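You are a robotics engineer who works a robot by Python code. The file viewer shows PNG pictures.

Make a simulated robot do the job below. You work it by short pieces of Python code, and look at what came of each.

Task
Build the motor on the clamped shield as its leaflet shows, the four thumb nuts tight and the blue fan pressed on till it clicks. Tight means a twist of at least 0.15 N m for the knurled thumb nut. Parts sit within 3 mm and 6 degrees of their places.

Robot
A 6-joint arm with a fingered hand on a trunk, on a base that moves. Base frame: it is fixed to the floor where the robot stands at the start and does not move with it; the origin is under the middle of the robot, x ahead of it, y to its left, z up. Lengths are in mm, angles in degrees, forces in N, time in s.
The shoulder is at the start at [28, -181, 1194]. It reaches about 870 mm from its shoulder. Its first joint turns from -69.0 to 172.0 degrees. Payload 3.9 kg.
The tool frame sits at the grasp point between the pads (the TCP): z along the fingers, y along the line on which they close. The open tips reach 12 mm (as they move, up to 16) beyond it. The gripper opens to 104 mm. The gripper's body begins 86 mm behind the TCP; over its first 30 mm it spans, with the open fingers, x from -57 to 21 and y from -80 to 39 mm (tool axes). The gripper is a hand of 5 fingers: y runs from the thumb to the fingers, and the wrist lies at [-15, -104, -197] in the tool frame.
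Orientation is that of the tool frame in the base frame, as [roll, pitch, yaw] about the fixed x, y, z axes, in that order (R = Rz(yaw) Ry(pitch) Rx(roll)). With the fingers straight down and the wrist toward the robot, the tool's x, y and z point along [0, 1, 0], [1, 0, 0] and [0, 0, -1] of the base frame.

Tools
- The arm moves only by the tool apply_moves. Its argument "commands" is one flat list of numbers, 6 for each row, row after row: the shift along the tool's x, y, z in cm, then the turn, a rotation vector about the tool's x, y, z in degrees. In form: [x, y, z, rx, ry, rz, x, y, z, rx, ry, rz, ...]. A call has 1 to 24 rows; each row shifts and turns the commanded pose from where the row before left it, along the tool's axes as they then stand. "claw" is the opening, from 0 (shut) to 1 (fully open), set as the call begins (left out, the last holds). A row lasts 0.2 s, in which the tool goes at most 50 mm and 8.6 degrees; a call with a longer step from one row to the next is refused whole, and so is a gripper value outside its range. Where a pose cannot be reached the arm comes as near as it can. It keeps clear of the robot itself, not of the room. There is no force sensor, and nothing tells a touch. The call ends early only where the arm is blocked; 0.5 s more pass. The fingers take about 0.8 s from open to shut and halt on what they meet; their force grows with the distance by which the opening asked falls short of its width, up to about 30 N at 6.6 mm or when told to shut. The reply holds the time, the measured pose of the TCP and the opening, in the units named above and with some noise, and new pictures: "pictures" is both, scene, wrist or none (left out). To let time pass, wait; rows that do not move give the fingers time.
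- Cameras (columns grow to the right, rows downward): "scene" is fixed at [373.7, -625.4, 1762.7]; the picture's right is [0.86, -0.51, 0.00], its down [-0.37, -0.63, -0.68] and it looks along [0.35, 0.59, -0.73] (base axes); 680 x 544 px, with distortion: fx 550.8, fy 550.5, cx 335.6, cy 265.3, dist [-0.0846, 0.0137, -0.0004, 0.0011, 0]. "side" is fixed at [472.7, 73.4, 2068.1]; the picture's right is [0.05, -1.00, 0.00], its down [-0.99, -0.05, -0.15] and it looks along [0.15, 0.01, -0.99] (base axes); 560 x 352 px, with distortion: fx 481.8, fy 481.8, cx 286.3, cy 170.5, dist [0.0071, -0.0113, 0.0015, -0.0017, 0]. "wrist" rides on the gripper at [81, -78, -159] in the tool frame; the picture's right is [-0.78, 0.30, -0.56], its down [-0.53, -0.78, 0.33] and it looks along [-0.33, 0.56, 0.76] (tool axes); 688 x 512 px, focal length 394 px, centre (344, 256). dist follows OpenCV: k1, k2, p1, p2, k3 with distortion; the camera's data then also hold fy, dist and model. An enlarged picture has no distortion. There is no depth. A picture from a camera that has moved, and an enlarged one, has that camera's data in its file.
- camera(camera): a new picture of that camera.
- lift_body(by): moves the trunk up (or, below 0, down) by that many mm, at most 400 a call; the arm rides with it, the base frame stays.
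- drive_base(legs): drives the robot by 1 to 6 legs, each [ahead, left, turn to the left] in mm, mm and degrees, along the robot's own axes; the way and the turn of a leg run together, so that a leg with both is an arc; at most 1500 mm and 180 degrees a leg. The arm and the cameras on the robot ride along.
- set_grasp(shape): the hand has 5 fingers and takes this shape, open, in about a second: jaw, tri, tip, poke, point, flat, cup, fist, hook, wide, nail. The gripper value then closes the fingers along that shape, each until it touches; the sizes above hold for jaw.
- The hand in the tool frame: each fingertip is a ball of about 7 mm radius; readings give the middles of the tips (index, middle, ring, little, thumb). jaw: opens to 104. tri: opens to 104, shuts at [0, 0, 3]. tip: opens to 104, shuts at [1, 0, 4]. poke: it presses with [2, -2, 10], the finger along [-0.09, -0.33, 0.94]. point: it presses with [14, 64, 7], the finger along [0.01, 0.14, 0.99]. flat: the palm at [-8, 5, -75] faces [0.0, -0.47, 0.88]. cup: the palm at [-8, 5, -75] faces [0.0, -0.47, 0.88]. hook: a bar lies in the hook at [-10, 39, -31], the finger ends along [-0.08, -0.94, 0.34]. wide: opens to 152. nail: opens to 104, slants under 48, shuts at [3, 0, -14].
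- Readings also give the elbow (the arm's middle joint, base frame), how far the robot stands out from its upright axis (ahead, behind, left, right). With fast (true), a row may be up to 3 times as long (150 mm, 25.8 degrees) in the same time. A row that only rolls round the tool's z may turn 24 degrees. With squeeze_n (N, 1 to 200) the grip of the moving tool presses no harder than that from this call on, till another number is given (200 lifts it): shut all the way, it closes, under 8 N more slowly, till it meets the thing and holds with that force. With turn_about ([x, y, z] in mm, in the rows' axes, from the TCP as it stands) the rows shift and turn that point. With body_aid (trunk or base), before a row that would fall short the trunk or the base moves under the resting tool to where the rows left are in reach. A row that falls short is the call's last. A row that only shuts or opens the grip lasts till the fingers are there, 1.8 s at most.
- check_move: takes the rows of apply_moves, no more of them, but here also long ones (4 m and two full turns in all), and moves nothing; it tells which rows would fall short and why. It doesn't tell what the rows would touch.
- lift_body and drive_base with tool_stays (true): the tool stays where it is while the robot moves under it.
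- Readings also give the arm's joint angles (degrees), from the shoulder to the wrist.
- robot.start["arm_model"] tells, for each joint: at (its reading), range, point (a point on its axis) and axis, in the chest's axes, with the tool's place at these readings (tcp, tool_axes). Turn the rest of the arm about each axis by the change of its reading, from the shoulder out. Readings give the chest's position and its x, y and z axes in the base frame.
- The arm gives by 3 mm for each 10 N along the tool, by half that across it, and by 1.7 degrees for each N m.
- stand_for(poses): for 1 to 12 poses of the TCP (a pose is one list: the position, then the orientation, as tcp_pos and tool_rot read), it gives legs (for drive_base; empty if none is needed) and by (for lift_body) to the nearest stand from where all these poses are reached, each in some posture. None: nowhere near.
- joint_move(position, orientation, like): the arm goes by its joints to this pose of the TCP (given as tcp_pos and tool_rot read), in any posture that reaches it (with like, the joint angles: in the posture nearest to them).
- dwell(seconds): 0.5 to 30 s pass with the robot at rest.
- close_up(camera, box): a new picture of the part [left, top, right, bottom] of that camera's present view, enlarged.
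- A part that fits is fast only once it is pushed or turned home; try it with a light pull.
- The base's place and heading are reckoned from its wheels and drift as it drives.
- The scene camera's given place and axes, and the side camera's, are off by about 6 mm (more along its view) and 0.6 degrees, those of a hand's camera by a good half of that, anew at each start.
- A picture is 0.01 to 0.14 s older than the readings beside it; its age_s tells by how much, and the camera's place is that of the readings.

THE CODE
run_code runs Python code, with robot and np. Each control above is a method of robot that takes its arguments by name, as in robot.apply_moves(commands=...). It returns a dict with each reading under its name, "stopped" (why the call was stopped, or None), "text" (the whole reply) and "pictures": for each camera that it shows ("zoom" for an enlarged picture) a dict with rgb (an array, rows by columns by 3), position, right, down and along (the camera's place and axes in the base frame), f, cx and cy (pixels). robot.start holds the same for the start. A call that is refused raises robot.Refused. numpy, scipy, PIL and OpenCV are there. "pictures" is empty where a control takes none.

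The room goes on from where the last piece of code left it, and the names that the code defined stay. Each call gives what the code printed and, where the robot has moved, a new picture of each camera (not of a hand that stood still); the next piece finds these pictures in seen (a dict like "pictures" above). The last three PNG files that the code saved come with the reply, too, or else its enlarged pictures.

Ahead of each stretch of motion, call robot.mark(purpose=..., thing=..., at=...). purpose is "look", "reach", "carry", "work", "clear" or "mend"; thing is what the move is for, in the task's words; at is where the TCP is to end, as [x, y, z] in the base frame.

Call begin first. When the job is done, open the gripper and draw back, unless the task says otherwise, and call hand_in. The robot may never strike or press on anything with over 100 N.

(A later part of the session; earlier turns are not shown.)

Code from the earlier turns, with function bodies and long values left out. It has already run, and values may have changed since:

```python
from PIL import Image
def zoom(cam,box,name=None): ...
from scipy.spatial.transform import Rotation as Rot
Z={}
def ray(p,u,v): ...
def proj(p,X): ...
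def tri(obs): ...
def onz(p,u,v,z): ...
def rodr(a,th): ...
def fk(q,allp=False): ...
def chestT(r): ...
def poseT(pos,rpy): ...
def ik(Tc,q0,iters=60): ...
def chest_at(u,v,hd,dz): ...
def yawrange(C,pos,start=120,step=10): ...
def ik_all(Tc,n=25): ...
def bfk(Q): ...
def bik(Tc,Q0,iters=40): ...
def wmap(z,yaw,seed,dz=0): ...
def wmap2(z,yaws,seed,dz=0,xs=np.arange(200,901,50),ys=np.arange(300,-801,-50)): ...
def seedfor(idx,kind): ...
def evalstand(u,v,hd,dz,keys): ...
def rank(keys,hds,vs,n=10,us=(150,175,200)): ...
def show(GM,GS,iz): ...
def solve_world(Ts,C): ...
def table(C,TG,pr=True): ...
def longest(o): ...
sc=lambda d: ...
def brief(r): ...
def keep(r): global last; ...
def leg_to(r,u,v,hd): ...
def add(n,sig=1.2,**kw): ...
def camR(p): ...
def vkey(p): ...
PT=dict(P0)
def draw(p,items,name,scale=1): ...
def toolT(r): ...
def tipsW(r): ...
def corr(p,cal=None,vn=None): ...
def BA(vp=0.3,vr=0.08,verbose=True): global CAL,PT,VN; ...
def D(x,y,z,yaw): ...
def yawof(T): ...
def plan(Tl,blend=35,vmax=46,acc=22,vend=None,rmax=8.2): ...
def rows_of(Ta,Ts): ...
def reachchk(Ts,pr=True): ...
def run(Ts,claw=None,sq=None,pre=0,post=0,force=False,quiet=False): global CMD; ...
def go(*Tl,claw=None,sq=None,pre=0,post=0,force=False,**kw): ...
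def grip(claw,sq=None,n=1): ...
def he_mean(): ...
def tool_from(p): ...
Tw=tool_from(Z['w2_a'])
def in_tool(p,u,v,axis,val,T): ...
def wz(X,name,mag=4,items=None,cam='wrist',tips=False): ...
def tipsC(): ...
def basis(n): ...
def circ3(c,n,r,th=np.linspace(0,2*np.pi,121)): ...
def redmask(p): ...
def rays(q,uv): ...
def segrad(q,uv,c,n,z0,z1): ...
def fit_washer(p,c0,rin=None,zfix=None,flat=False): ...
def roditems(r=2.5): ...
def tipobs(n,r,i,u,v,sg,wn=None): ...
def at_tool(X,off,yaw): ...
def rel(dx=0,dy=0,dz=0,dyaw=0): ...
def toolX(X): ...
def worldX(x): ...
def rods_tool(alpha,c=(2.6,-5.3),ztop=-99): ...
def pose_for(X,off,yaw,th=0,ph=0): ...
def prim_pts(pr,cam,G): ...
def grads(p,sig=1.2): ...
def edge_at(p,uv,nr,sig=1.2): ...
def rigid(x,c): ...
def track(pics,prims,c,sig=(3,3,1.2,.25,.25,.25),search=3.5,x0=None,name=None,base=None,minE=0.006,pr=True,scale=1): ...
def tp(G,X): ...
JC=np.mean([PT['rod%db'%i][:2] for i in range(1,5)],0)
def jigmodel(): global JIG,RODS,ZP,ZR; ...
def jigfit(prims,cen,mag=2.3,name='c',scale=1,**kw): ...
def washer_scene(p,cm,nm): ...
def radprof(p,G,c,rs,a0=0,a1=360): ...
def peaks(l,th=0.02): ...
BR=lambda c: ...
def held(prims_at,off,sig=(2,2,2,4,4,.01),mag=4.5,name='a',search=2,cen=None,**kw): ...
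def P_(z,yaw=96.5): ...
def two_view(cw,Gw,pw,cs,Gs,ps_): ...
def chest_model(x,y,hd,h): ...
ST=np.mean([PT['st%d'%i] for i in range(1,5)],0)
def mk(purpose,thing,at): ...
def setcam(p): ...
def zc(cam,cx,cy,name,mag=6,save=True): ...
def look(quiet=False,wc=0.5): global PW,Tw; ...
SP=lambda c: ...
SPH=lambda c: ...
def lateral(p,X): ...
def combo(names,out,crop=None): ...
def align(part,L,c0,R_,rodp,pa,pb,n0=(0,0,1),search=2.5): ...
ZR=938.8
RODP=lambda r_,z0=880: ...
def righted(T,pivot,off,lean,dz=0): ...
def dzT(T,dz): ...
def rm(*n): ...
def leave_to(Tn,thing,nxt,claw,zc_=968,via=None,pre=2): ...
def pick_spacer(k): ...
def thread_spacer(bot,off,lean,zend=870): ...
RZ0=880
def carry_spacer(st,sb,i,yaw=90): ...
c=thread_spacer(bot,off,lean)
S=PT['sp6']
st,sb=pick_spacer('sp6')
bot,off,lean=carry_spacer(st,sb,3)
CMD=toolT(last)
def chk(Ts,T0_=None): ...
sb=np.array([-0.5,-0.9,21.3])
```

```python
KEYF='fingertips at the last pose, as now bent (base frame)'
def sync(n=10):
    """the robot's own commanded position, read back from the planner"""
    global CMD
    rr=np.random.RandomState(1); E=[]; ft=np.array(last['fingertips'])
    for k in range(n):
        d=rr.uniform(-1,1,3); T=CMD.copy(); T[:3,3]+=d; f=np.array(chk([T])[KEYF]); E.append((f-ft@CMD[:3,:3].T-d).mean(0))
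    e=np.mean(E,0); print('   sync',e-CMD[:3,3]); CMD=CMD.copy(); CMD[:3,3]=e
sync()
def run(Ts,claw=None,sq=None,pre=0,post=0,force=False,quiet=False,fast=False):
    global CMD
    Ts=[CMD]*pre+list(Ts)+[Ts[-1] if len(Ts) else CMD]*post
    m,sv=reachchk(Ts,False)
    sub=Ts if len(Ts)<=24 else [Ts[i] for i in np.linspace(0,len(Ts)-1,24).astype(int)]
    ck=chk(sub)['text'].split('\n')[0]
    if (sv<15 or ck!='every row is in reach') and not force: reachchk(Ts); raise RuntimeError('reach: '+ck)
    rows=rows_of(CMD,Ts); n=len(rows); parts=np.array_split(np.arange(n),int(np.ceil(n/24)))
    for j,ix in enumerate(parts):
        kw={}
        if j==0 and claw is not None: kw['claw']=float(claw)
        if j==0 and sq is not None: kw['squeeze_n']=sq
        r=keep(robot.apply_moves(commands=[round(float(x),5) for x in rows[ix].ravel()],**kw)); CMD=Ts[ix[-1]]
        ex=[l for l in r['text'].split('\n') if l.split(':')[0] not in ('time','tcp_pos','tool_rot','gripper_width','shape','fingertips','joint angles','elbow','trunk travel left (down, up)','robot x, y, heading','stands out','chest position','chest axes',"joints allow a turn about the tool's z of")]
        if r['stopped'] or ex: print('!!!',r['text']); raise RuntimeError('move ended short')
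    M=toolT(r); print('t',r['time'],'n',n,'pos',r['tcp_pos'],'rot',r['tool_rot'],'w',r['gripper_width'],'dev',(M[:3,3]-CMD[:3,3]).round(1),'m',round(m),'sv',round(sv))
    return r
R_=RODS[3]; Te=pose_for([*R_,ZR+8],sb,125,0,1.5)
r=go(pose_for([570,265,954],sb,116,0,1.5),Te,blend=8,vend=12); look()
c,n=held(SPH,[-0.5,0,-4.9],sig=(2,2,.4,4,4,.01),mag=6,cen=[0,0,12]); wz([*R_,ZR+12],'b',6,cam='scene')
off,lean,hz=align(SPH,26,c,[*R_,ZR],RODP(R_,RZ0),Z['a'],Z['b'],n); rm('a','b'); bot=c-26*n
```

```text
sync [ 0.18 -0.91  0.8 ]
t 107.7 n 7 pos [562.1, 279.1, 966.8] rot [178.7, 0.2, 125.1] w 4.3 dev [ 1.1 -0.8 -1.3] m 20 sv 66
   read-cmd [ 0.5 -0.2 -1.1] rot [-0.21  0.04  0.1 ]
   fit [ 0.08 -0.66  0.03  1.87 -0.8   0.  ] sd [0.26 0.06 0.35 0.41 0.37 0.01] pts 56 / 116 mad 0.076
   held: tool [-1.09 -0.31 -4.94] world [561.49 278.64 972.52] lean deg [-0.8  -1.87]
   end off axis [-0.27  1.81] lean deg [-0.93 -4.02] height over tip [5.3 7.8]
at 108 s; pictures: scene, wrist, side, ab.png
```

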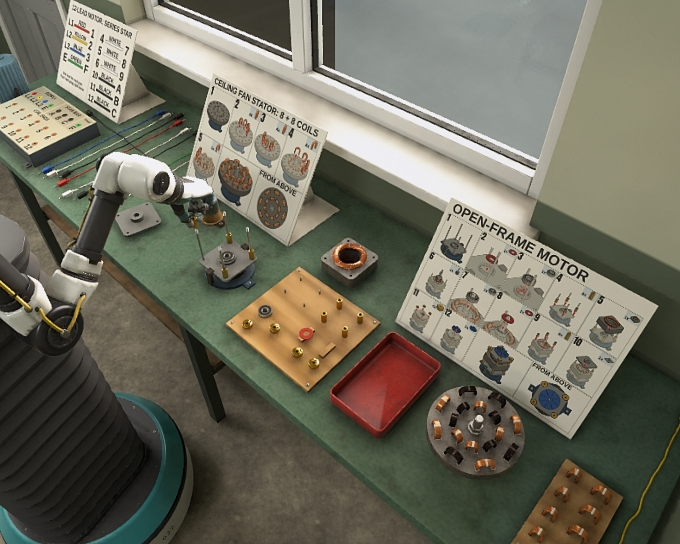

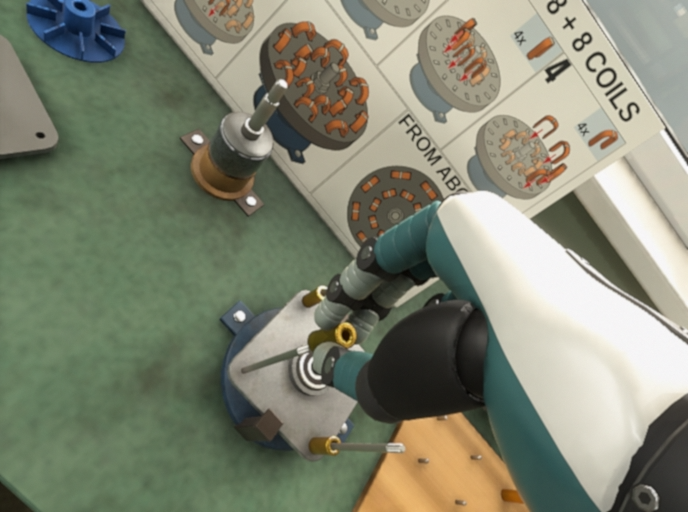

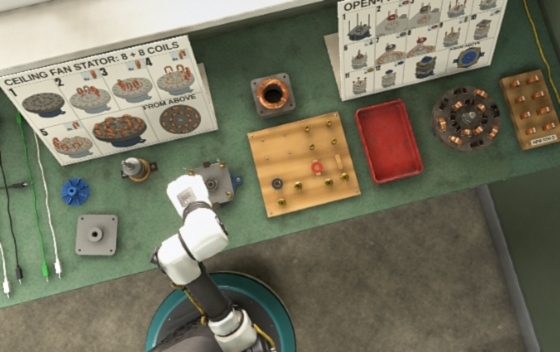

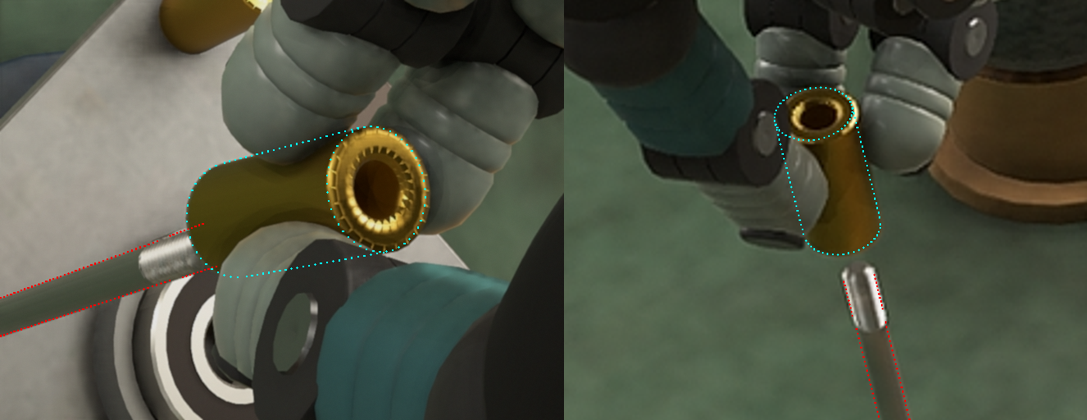

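```python
c=thread_spacer(bot,off,np.radians([-0.3,-3.5]))
x_,y_,h_=last['robot x, y, heading']
for h in (75,60,45,30):
    C=chest_model(x_,y_,h_,h); Ts=np.array([D(*ST[:2],832,105.7),D(*ST[:2],880,105.7),D(*ST[:2],930,105.7),D(760,160,975,106),D(*JC,985,106.5),D(*JC,888,106.5)])
    Q,m,sv,Ps=solve_world(Ts,C); print(h,m.round(0),sv.round(0),'q2',Q[:,1].round(0),'q4',Q[:,3].round(0),'elbow z',Ps[:,2,2].round(0))
```

```text
t 109.9 n 9 pos [560.7, 280.7, 870.2] rot [-179.3, 2.6, 125.2] w 3.2 dev [-0.7  1.3  0.2] m 21 sv 69
   read-cmd [-1.1  1.6  0.2] rot [0.19 0.04 0.1 ]
   fit [-1.59 -0.29  0.3  -0.52  0.15 -0.  ] sd [0.47 0.14 0.66 0.22 0.29 0.01] pts 64 / 116 mad 0.065
   held: tool [-1.14 -0.47 -4.92] world [561.   279.17 875.05] lean deg [0.15 0.52]
75 [30. 45. 49. 31. 12. 29.] [28. 51. 61. 82. 60. 80.] q2 [28. 30. 32. 33. 10.  8.] q4 [ 32.  47.  55.  94. 124. 115.] elbow z [1098. 1087. 1091. 1035.  965.  948.]
60 [37. 49. 47. 29.  9. 27.] [40. 56. 63. 79. 57. 76.] q2 [29. 31. 33. 34. 11.  9.] q4 [ 39.  51.  58.  95. 125. 117.] elbow z [1073. 1070. 1077. 1025.  954.  934.]
45 [43. 52. 44. 27.  6. 24.] [48. 60. 65. 76. 54. 72.] q2 [30. 32. 33. 35. 11.  9.] q4 [ 45.  54.  60.  97. 126. 119.] elbow z [1052. 1054. 1064. 1015.  944.  921.]
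30 [47. 49. 42. 25.  3. 21.] [54. 63. 66. 74. 51. 68.] q2 [31. 33. 34. 35. 11. 10.] q4 [ 49.  57.  62.  98. 127. 121.] elbow z [1034. 1039. 1051. 1005.  934.  907.]
at 110 s; pictures: scene, wrist, side, e.png
```

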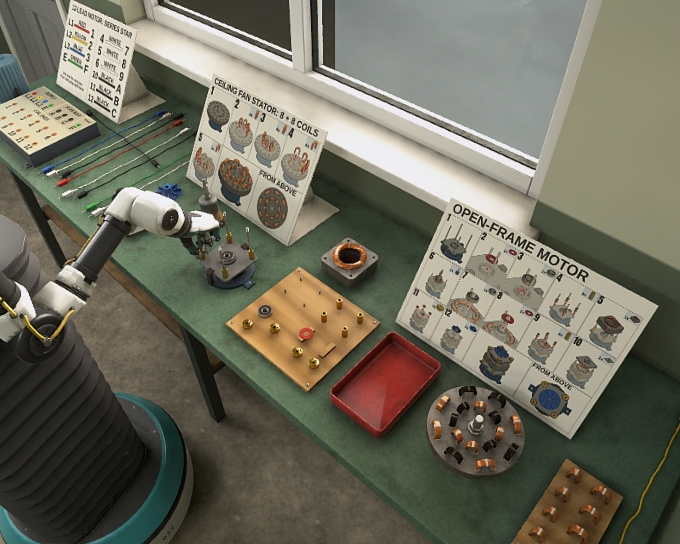

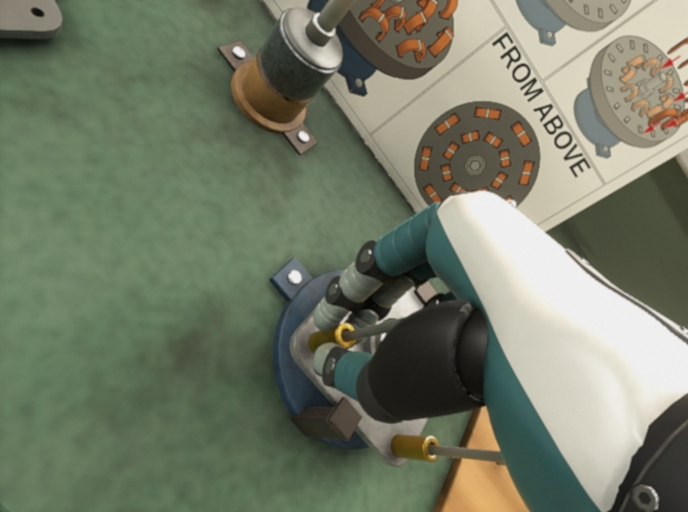

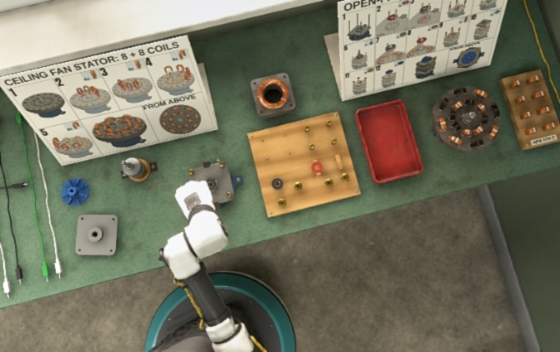

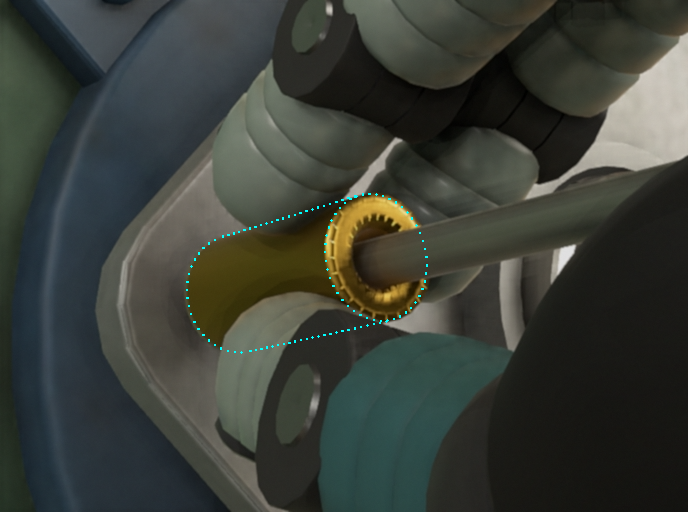

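```python
mk('clear','spacer',[CMD[0,3],CMD[1,3],968])
Te=pose_for([ST[0],ST[1],975],[-3,0,0],105.7,0,-3)
Ts=plan([CMD,dzT(CMD,100),Te],blend=16)
mk('reach','stator',[ST[0],ST[1],833])
r=run(Ts,claw=0.25,pre=2)
r=keep(robot.set_grasp(shape='wide')); print(r['fingertips'],r['gripper_width'])
r=keep(robot.lift_body(by=-80)); print(r['text'])
CMD=dzT(CMD,-80); sync(); look()
```

```text
t 114.1 n 14 pos [856.8, 107.4, 975.5] rot [-177.0, -0.2, 105.7] w 26.4 dev [ 1.7 -0.7  0.5] m 22 sv 42
[[6.1, 82.0, -13.5], [-11.2, 77.8, -10.4], [-27.9, 79.3, -14.9], [-47.4, 67.5, -28.3], [-1.6, -82.7, -13.5]] 147.0
time: 116.6
tcp_pos: [857.5, 108.8, 896.2]
tool_rot: [-177.2, -0.1, 105.8]
gripper_width: 150.9
shape: wide
fingertips: [[6.1, 82.3, -14.1], [-10.9, 82.8, -12.8], [-27.9, 82.9, -16.7], [-45.8, 78.1, -38.0], [0.8, -83.4, -14.7]]
joint angles: [48.4, 30.8, 0.0, 50.2, 25.0, -66.4, -7.3]
elbow: [453.8, 93.8, 1079.3]
trunk travel left (down, up): [-355.0, 102.0]
robot x, y, heading: [72.3, 284.8, 28.4]
stands out: [700.0, 286.0, 284.0, 601.0]
chest position: [56.5, 271.6, 1252.1]
chest axes: [[0.8779, 0.4779, -0.0305], [-0.478, 0.8783, 0.0036], [0.0285, 0.0114, 0.9995]]
   sync [ 0.3  -0.08 -0.3 ]
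   read-cmd [1.9 0.5 1.5] rot [ 0.19 -0.15  0.05]
at 117 s; pictures: scene, wrist, side
```

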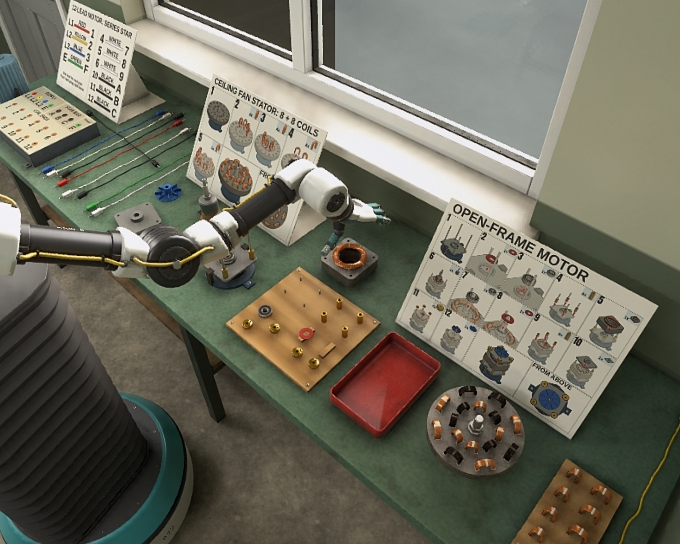

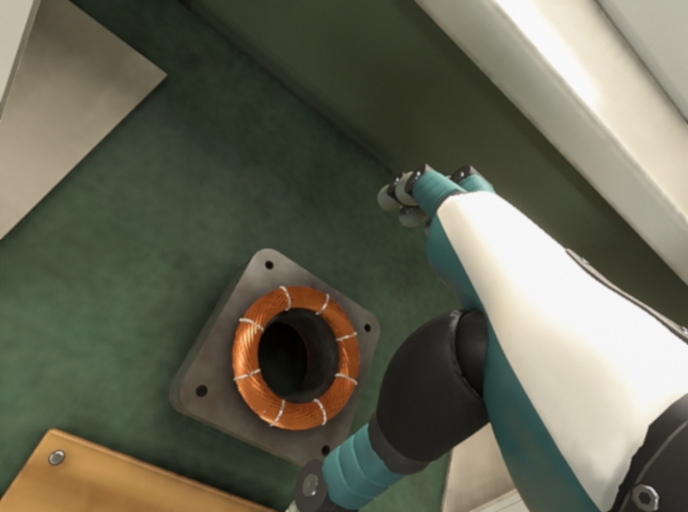

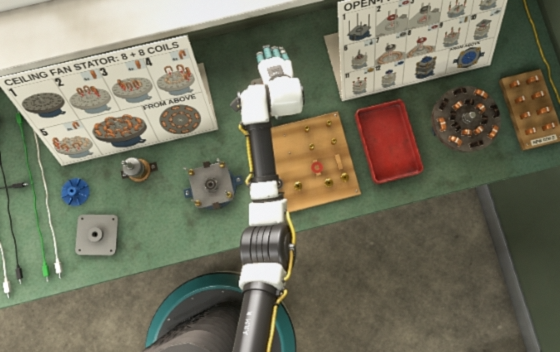

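```python
def frameT(c,yaw): T=np.eye(4); T[:3,:3]=Rot.from_euler('z',yaw,degrees=True).as_matrix(); T[:3,3]=c; return T
def holes(r=3.0,z=0): return [('circ',[a,b,z],r) for a in (-40,40) for b in (-40,40)]
def sq(hw=50,z=0,l=38,sides='+x-x+y-y'):
    o=[]
    for k,(a,b) in {'+x':([hw,-l],[hw,l]),'-x':([-hw,-l],[-hw,l]),'+y':([-l,hw],[l,hw]),'-y':([-l,-hw],[l,-hw])}.items():
        if k in sides: o.append(('seg',a+[z],b+[z]))
    return o
p=wz(ST-[0,0,10],'a',2.2)
Gs=track([p],holes(),ST,base=frameT(ST,15.7),sig=(3,3,1,.2,.2,1.5),search=3)
print(peaks(radprof(p,Gs,[-40,40,0],np.arange(2,5,.05))),peaks(radprof(p,Gs,[40,40,0],np.arange(2,5,.05))))
def lineprof(p,G,f,vals):
    q=corr(p,None,{}); out=[]
    for v in vals:
        P,Tn=prim_pts(f(v),q['position'],G); uv=proj(q,P); tv=proj(q,P+.1*Tn)-uv; tv/=np.linalg.norm(tv,axis=1,keepdims=True)
        out.append(np.median(edge_at(p,uv[None],np.c_[-tv[:,1],tv[:,0]][None])))
    return [(round(float(vals[i]),2),round(float(out[i]),3)) for i in range(1,len(vals)-1) if out[i]>out[i-1] and out[i]>=out[i+1] and out[i]>0.008]
for sd_ in ('+x','-x','+y','-y'): print(sd_,lineprof(p,Gs,lambda v:sq(v,0,38,sd_)[0],np.arange(46,54,.1)))
for sd_ in ('-x','+y'): print('bottom',sd_,lineprof(p,Gs,lambda v:sq(50,v,38,sd_)[0],np.arange(-45,-20,.2)))
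Gs=track([p],holes()+sq(),ST,base=frameT(ST,15.7),sig=(3,3,1,.2,.2,1.5),search=3,name='a')
print(Gs[:3,3],yawof(Gs),toolX(Gs[:3,3]))
wz([*JC,860],'e',6,cam='side'); wz(ST+[0,0,40],'b',5,cam='scene');
```

```text
fit [-0.87 -1.78 -0.18  0.02 -0.02 -0.09] sd [0.15 0.15 0.4  0.18 0.18 0.11] pts 47 / 92 mad 0.199
[(2.9, 0.247)] [(2.75, 0.57)]
+x [(51.2, 0.15)]
-x [(51.1, 0.027), (52.8, 0.143)]
+y [(51.1, 0.101)]
-y [(46.3, 0.008), (46.6, 0.008), (47.2, 0.009), (48.1, 0.009), (48.8, 0.01), (50.9, 0.055)]
bottom -x []
bottom +y [(-37.2, 0.119), (-36.8, 0.12), (-29.4, 0.009), (-28.6, 0.009), (-28.0, 0.009), (-27.4, 0.01), (-26.8, 0.011), (-26.0, 0.01), (-24.8, 0.008), (-24.4, 0.009), (-22.6, 0.009), (-22.0, 0.009)]
   fit [-1.29 -0.47  1.94  0.03 -0.02 -0.14] sd [0.16 0.08 0.31 0.17 0.17 0.12] pts 123 / 291 mad 0.082
[854.61 104.76 845.2 ] 15.559022372053526 [-3.04 -0.15 50.33]
at 117 s; pictures: a.png, e.png, b.png
```

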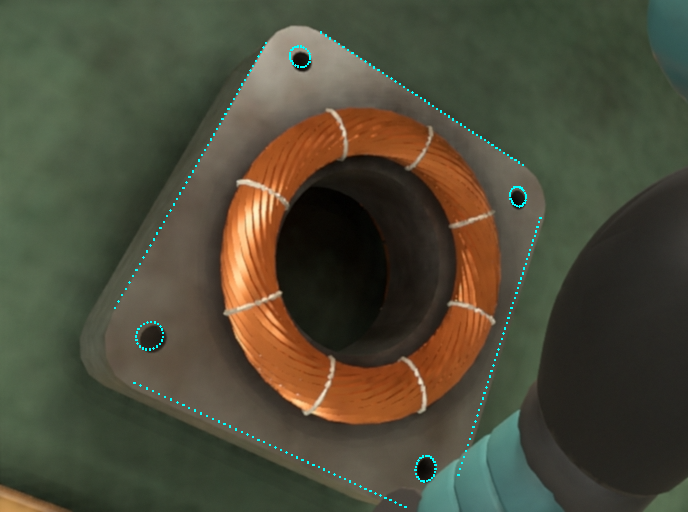

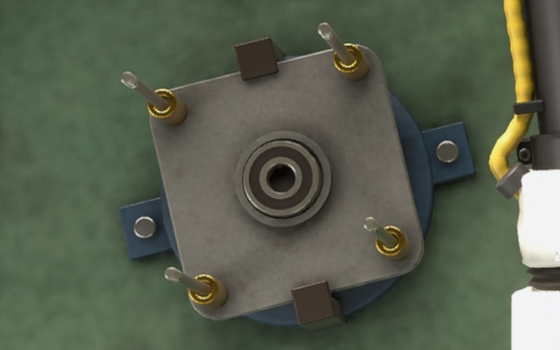

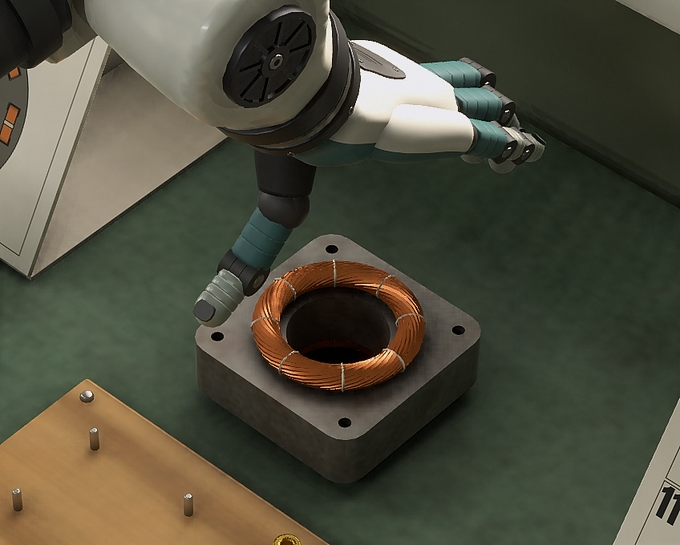

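```python
STM=holes(2.85)+sq(51.05)
Gs=track([p],STM,ST,base=frameT(ST,15.7),sig=(3,3,.5,.2,.2,1.5),search=3); print(Gs[:3,3],yawof(Gs))
soff=np.array([-5,-0.5,-10.])
d=Gs[:3,3]-worldX(soff); print(d)
r=go(rel(d[0],d[1],d[2]+25,yawof(Gs)+90-yawof(Tw)),rel(*d,yawof(Gs)+90-yawof(Tw)),claw=0.77,sq=200,vmax=18,acc=10,vend=6,blend=8); look(); print(r['fingertips'])
p=wz(ST-[0,0,5],'a',1.7); Gs=track([p],STM,ST,base=frameT(ST,15.7),sig=(3,3,.5,.2,.2,1.5),search=3,name='a'); print(toolX(Gs[:3,3]),yawof(Gs)+90-yawof(Tw))
wz(ST+[0,0,10],'b',6,cam='scene');
```

```text
fit [-0.9  -1.75 -0.05  0.08 -0.05 -0.09] sd [0.08 0.07 0.2  0.13 0.15 0.07] pts 261 / 285 mad 0.057
[855.01 103.49 843.21] 15.607686588561421
[ -2.68   0.04 -62.26]
t 118.2 n 6 pos [852.1, 108.9, 832.5] rot [-177.0, -0.1, 105.4] w 116.2 dev [-0.6  0.8  0.1] m 34 sv 34
   read-cmd [-0.3  1.   0.1] rot [ 0.15  0.02 -0.23]
[[5.8, 59.4, 1.0], [-10.8, 59.3, 0.2], [-27.7, 65.9, -3.4], [-43.3, 62.5, -24.0], [0.2, -55.1, 2.0]]
   fit [-0.53 -1.61  0.41  0.07 -0.05  0.02] sd [0.1  0.08 0.2  0.13 0.14 0.08] pts 184 / 288 mad 0.083
[ -5.5    0.82 -11.25] 0.39465183493632594
at 118 s; pictures: scene, wrist, side, a.png, b.png
```

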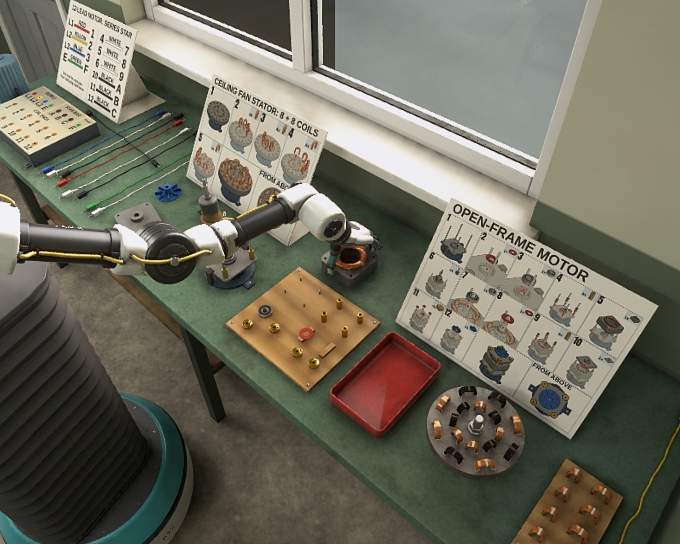

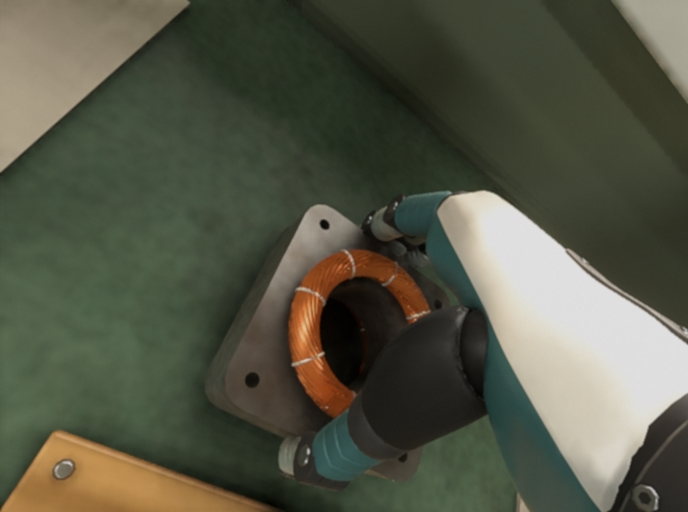

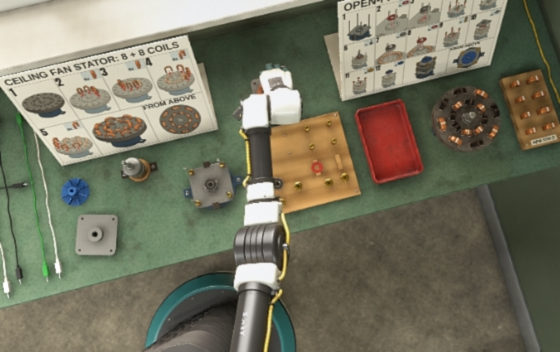

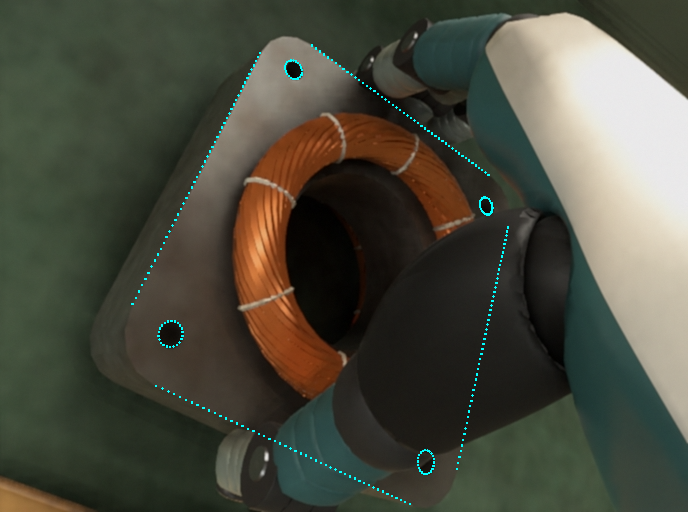

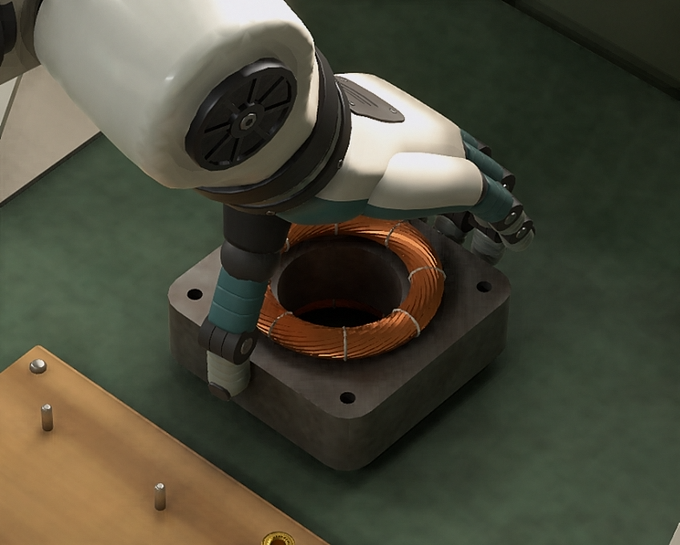

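```python
r=grip(0.60,n=2); print(r['fingertips']); look()
def fit_sq(model,off,name='a',mag=1.7,sig=(3,3,2,3,3,3),yaw0=None,search=3):
    c0=worldX(off); p=wz(c0-[0,0,5],name,mag); G=track([p],model,c0,base=frameT(c0,yawof(Tw)-90 if yaw0 is None else yaw0),sig=sig,search=search,name=name)
    print('   part: tool',toolX(G[:3,3]),'world',G[:3,3],'yaw',round(yawof(G),2),'lean',np.degrees(G[:2,2])); return G
Gs=fit_sq(STM,[-5.5,0.8,-11.2]); rm('a')
mk('carry','stator',[*JC,892])
r=go(rel(0,0,18),vmax=6,acc=4); print(r['fingertips']); look(wc=0)
Gs=fit_sq(STM,[-5.5,0.8,-11.2]); wz(ST+[0,0,20],'b',6,cam='scene');
```

```text
t 119.8 n 2 pos [855.4, 109.3, 835.1] rot [-177.5, -0.4, 105.4] w 101.5 dev [2.7 1.2 2.7] m 34 sv 34
   tips [[6.3, 59.4, 2.7], [-10.6, 55.4, 4.2], [-0.5, -59.1, 2.3]]
[[6.3, 59.4, 2.7], [-10.6, 55.4, 4.2], [-28.0, 56.0, 0.8], [-42.0, 51.1, -16.3], [-0.5, -59.1, 2.3]]
   read-cmd [2.3 1.8 3.2] rot [ 0.44 -0.42 -0.16]
   fit [-2.9  -1.4  -2.28 -1.26 -0.2   0.19] sd [0.15 0.12 0.38 0.29 0.41 0.11] pts 132 / 284 mad 0.087
   part: tool [-6.1  -2.26 -8.79] world [853.67 102.58 842.91] yaw 15.58 lean [-0.2   1.26]
t 121.3 n 5 pos [854.9, 109.9, 850.6] rot [-177.7, -0.1, 105.4] w 94.3 dev [2.2 1.8 0.2] m 35 sv 35
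[[5.6, 52.3, 5.1], [-10.5, 52.2, 3.9], [-26.9, 51.4, 1.3], [-41.9, 50.1, -14.9], [0.0, -46.8, 4.9]]
   read-cmd [1.7 2.  0.7] rot [ 0.33 -0.64 -0.17]
   fit [-2.47  2.57 -0.64 -1.68 -0.09  0.39] sd [0.27 0.17 0.55 0.42 0.45 0.18] pts 65 / 288 mad 0.094
   part: tool [ -2.36  -0.88 -10.49] world [854.61 107.68 861.68] yaw 15.76 lean [-0.1   1.68]
at 121 s; pictures: scene, wrist, side, a.png, b.png
```

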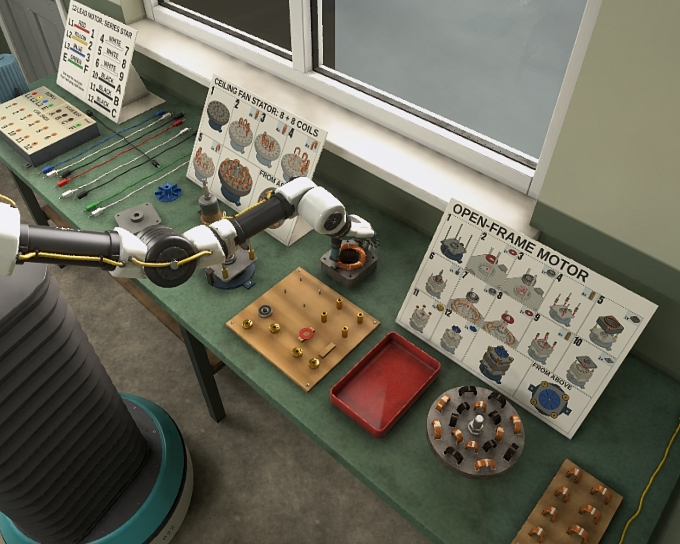

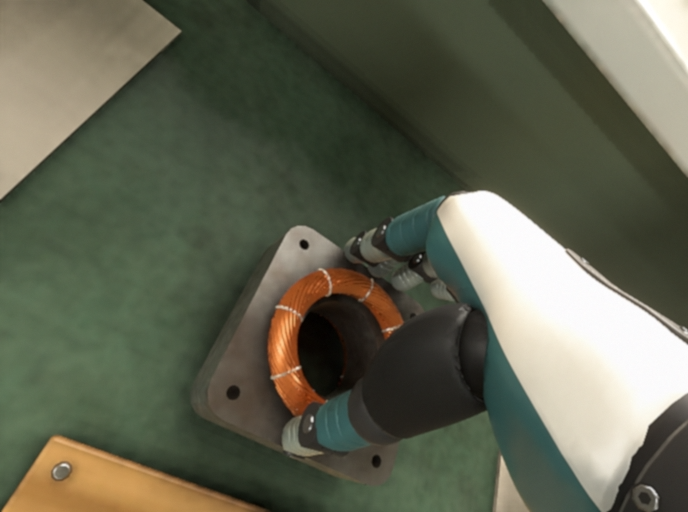

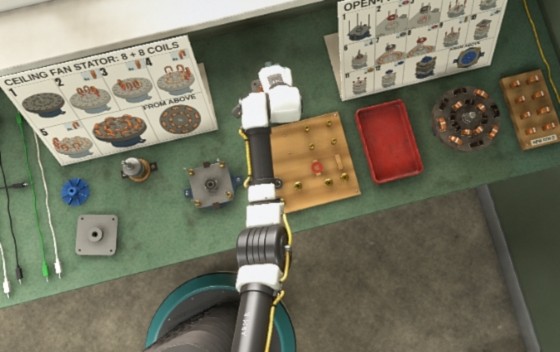

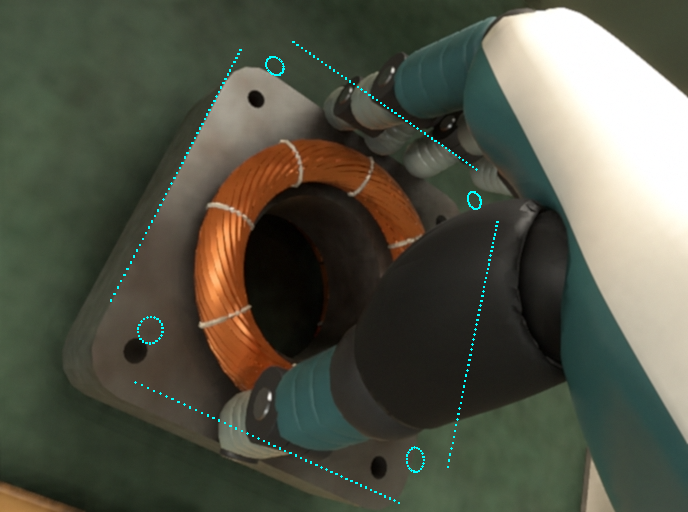

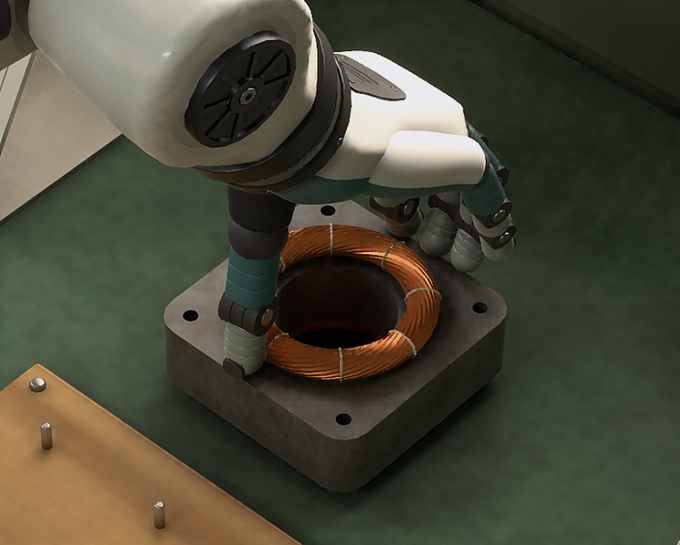

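```python
mk('mend','stator',[ST[0],ST[1],828])
c0=np.array([855.2,103.5,843.3]); p=wz(c0,'a',1.7); Gs=track([p],STM,c0,base=frameT(c0,15.6),sig=(3,3,.3,.2,.2,1.5),search=3); rm('a'); print(Gs[:3,3],yawof(Gs))
yw=yawof(Gs)+90.15; Tt=pose_for([0,0,0],[0,0,0],yw,0,10); Ru=D(0,0,0,yw)[:3,:3]
Tt[:3,3]=Gs[:3,3]-(Tw[:3,3]-CMD[:3,3])*0.5-Ru@np.array([-6,3.8,-15.5]); print(Tt[:3,3])
Tm=pose_for(Tt[:3,3]+[0,0,18],[0,0,0],yw,0,6)
r=go(Tm,Tt,claw=0.82,pre=2,vmax=30,acc=12,vend=6,blend=8); look(); print(r['fingertips'])
p=wz(c0,'a',1.7); Gs=track([p],STM,c0,base=frameT(c0,15.6),sig=(3,3,.3,.2,.2,1.5),search=3,name='a'); print(Ru.T@(Gs[:3,3]-Tw[:3,3]),toolX(Gs[:3,3]))
wz(ST+[0,0,10],'b',6,cam='scene');
```

```text
fit [-1.94 -0.15  0.17  0.03 -0.06  0.2 ] sd [0.08 0.08 0.18 0.14 0.15 0.09] pts 181 / 288 mad 0.078
[853.26 103.35 843.47] 15.796222192130976
[847.1  107.07 827.6 ]
t 123.8 n 7 pos [846.9, 109.3, 827.0] rot [170.0, 0.1, 105.8] w 124.9 dev [-0.2  2.2 -0.6] m 40 sv 42
   read-cmd [-0.3  2.3 -0.3] rot [ 0.01  0.04 -0.14]
[[6.1, 69.4, -3.1], [-10.5, 69.8, -1.5], [-27.8, 69.7, -5.3], [-43.2, 65.3, -25.5], [-0.3, -69.9, -4.1]]
   fit [-2.2  -0.38  0.26 -0.02 -0.15  0.14] sd [0.18 0.08 0.22 0.14 0.13 0.1 ] pts 155 / 288 mad 0.096
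[ -6.58   4.43 -16.1 ] [ -6.56   7.16 -15.09]
at 124 s; pictures: scene, wrist, side, a.png, b.png
```

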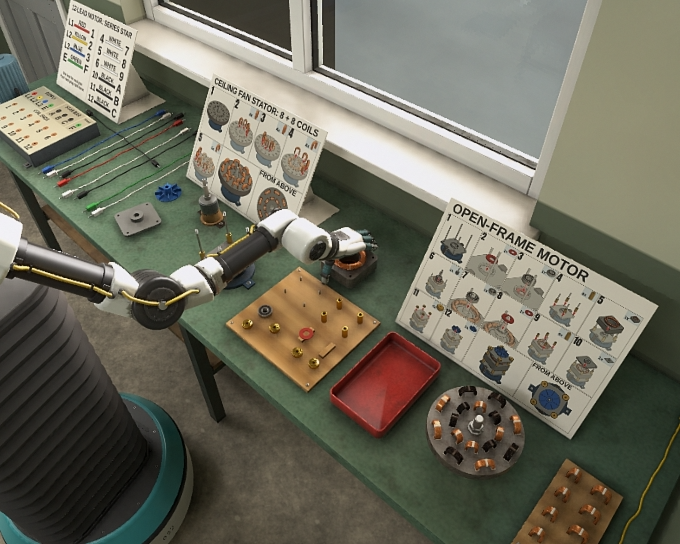

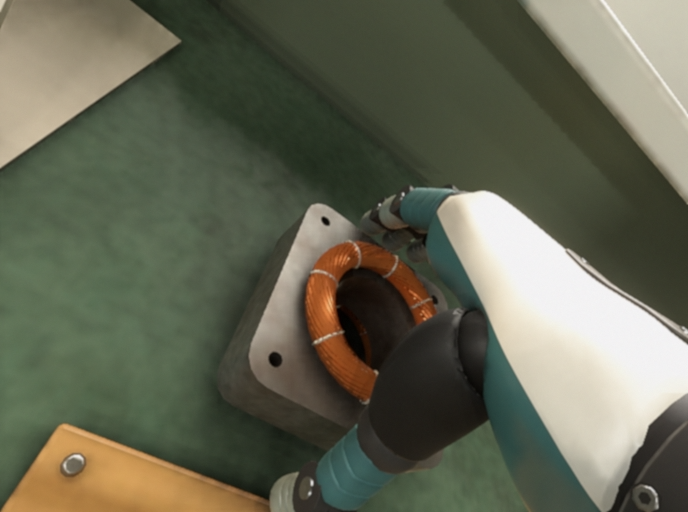

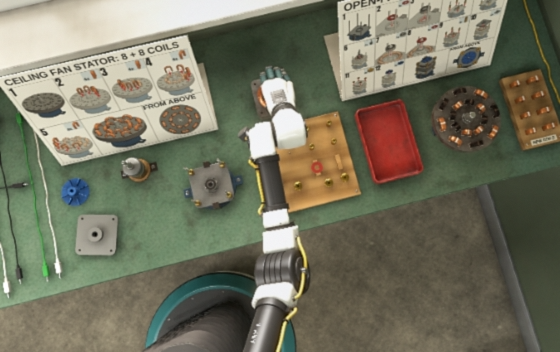

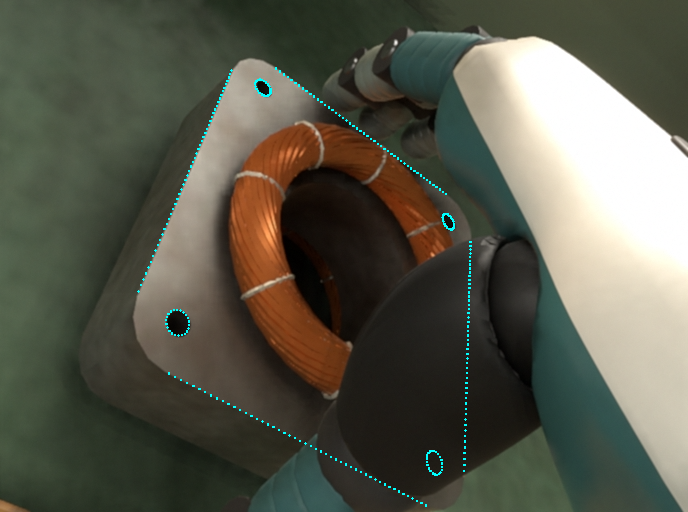

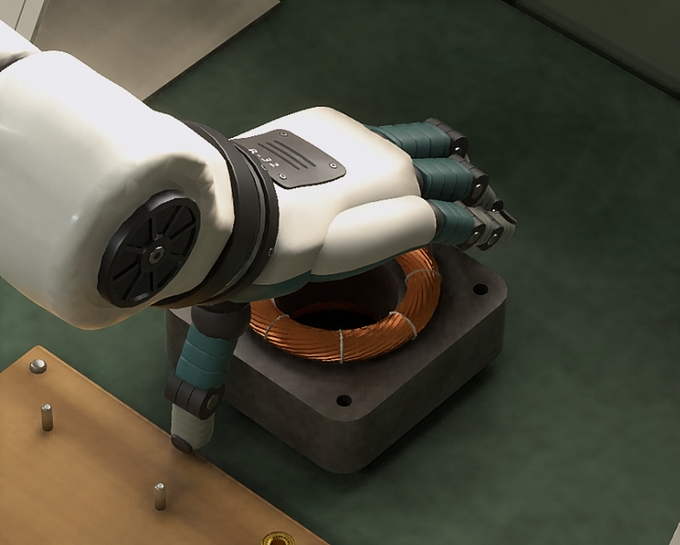

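```python
r=grip(0.62,n=2); print(r['fingertips']); look(wc=0.3)
p=wz(c0,'a',1.7); Gs=track([p],STM,c0,base=frameT(c0,15.6),sig=(3,3,1,2,2,1.5),search=3,name='a'); print(Ru.T@(Gs[:3,3]-Tw[:3,3]),toolX(Gs[:3,3]))
wz(ST+[0,0,10],'b',6,cam='scene');
```

```text
t 125.4 n 2 pos [849.3, 109.4, 829.4] rot [169.8, 0.0, 106.0] w 98.8 dev [2.2 2.3 1.8] m 54 sv 63
   tips [[6.2, 62.0, 1.8], [-10.8, 58.9, 3.2], [0.5, -55.8, 2.8]]
[[6.2, 62.0, 1.8], [-10.8, 58.9, 3.2], [-28.2, 59.9, -0.1], [-43.3, 52.0, -16.4], [0.5, -55.8, 2.8]]
   read-cmd [1.8 2.1 1.6] rot [ 0.12 -0.22  0.06]
   fit [-2.98 -0.7  -1.16  0.02 -0.07  0.15] sd [0.2  0.1  0.24 0.16 0.16 0.1 ] pts 162 / 285 mad 0.07
[ -6.58   2.11 -13.41] [ -6.57   4.46 -12.83]
at 125 s; pictures: scene, wrist, side, a.png, b.png
```

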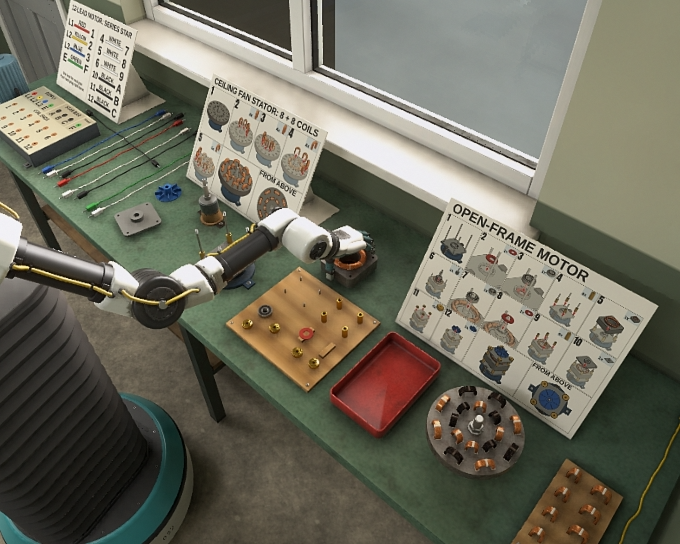

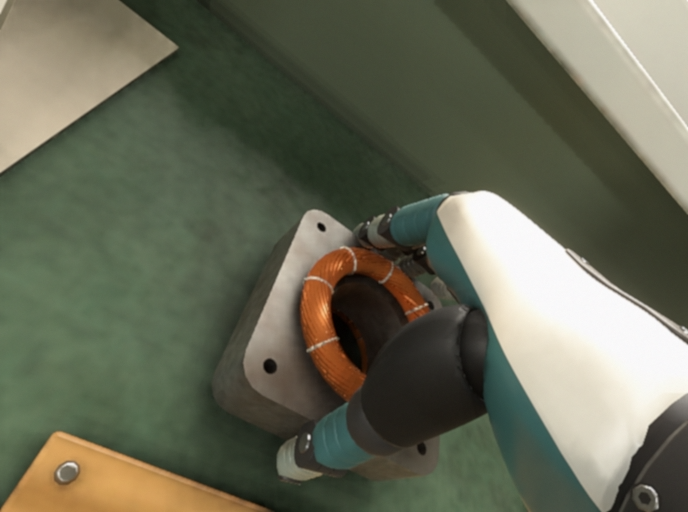

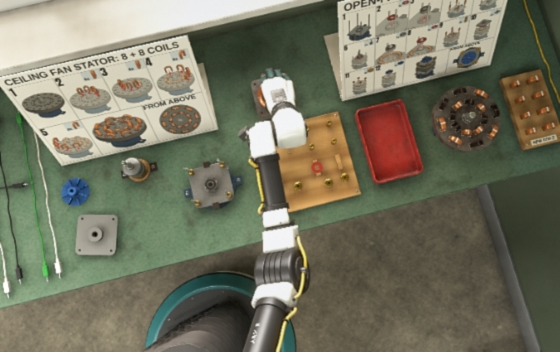

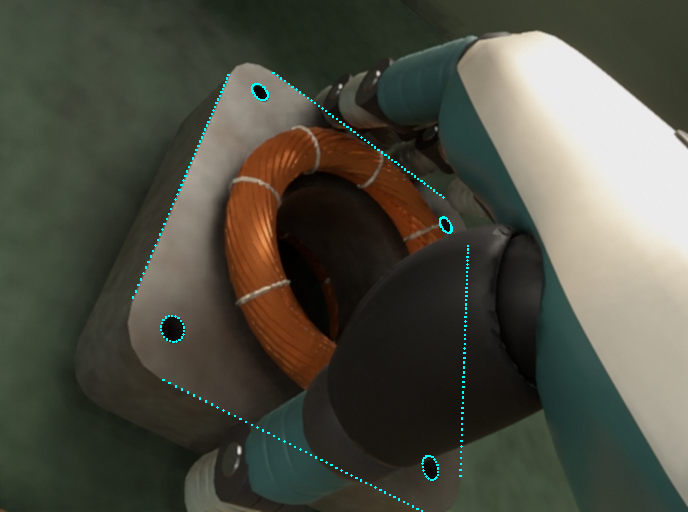

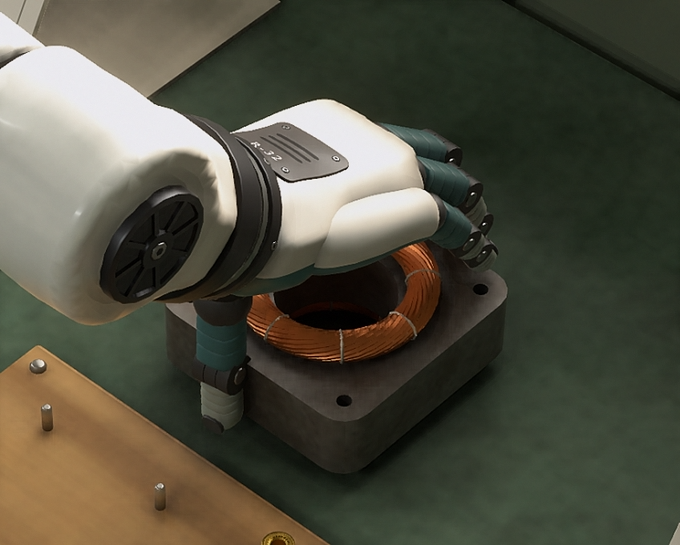

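```python
mk('carry','stator',[*JC,886])
r=go(rel(0,0,10),vmax=3,acc=3,pre=1); print(r['fingertips']); look(wc=0)
p=wz(c0,'a',1.7); cc=worldX([-6.5,4.5,-11]); Gs=track([p],STM,cc,base=frameT(cc,15.7),sig=(3,3,3,2,2,1.5),search=4,name='a'); print(Gs[:3,3],Ru.T@(Gs[:3,3]-Tw[:3,3]),toolX(Gs[:3,3]),np.degrees(Gs[:2,2]))
wz(ST+[0,0,10],'b',6,cam='scene');
```

```text
t 126.9 n 5 pos [847.9, 108.6, 832.1] rot [169.7, -0.2, 105.8] w 98.8 dev [ 0.8  1.5 -5.5] m 54 sv 63
[[5.2, 60.1, 2.0], [-11.2, 58.2, 3.6], [-27.7, 59.5, 0.5], [-43.4, 49.9, -15.8], [1.3, -56.0, 2.7]]
   read-cmd [ 0.2  2.1 -6. ] rot [ 0.3  -0.16 -0.13]
   fit [-0.77  0.26  0.55  0.02  0.01 -0.79] sd [0.21 0.1  0.25 0.17 0.17 0.1 ] pts 167 / 285 mad 0.072
[850.7  103.81 843.73] [ -6.09   1.79 -12.15] [ -6.03   3.94 -11.66] [ 0.01 -0.02]
at 127 s; pictures: scene, wrist, side, a.png, b.png
```

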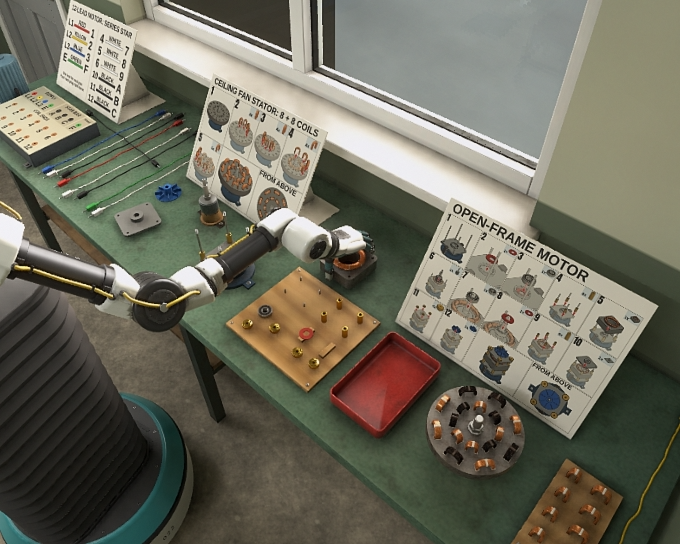

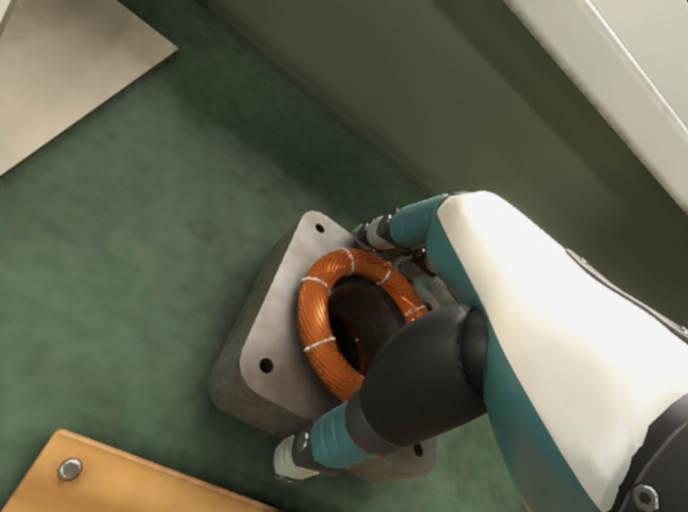

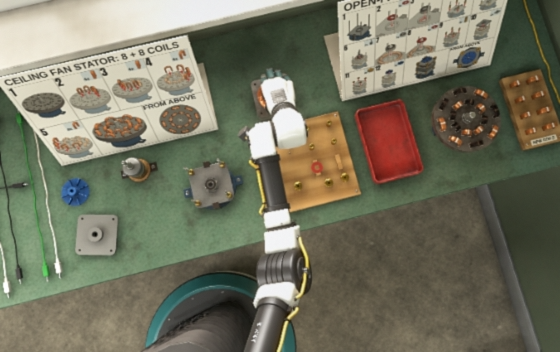

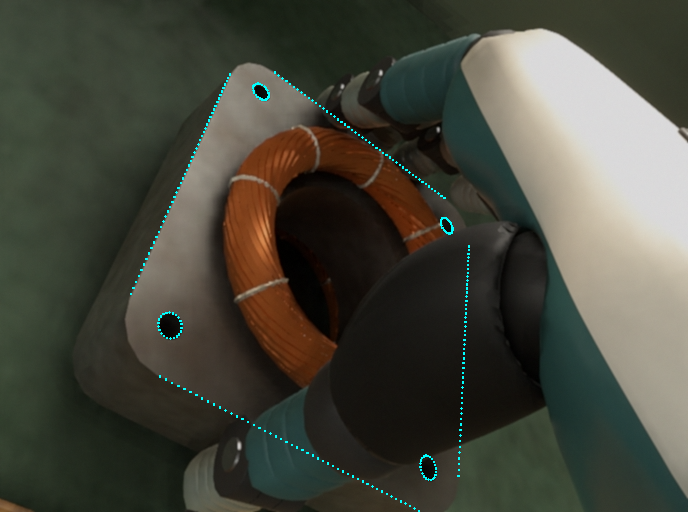

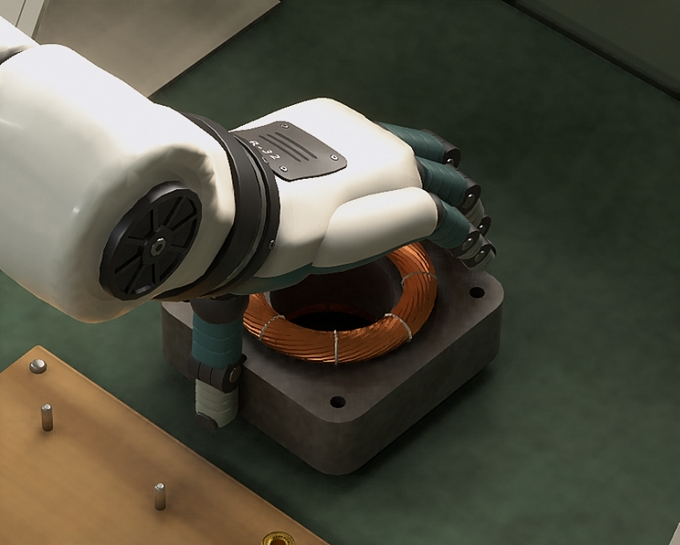

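```python
pb=Z['b']; Image.fromarray(pb['rgb'][100:440,170:520]).resize((1050,1020),Image.BICUBIC).save('crop.png')
pa=wz(worldX([-20,55,-25]),'a',4); pe=wz(worldX([-15,30,-40]),'e',6,cam='side')
```

```text
at 127 s; pictures: crop.png, a.png, e.png
```

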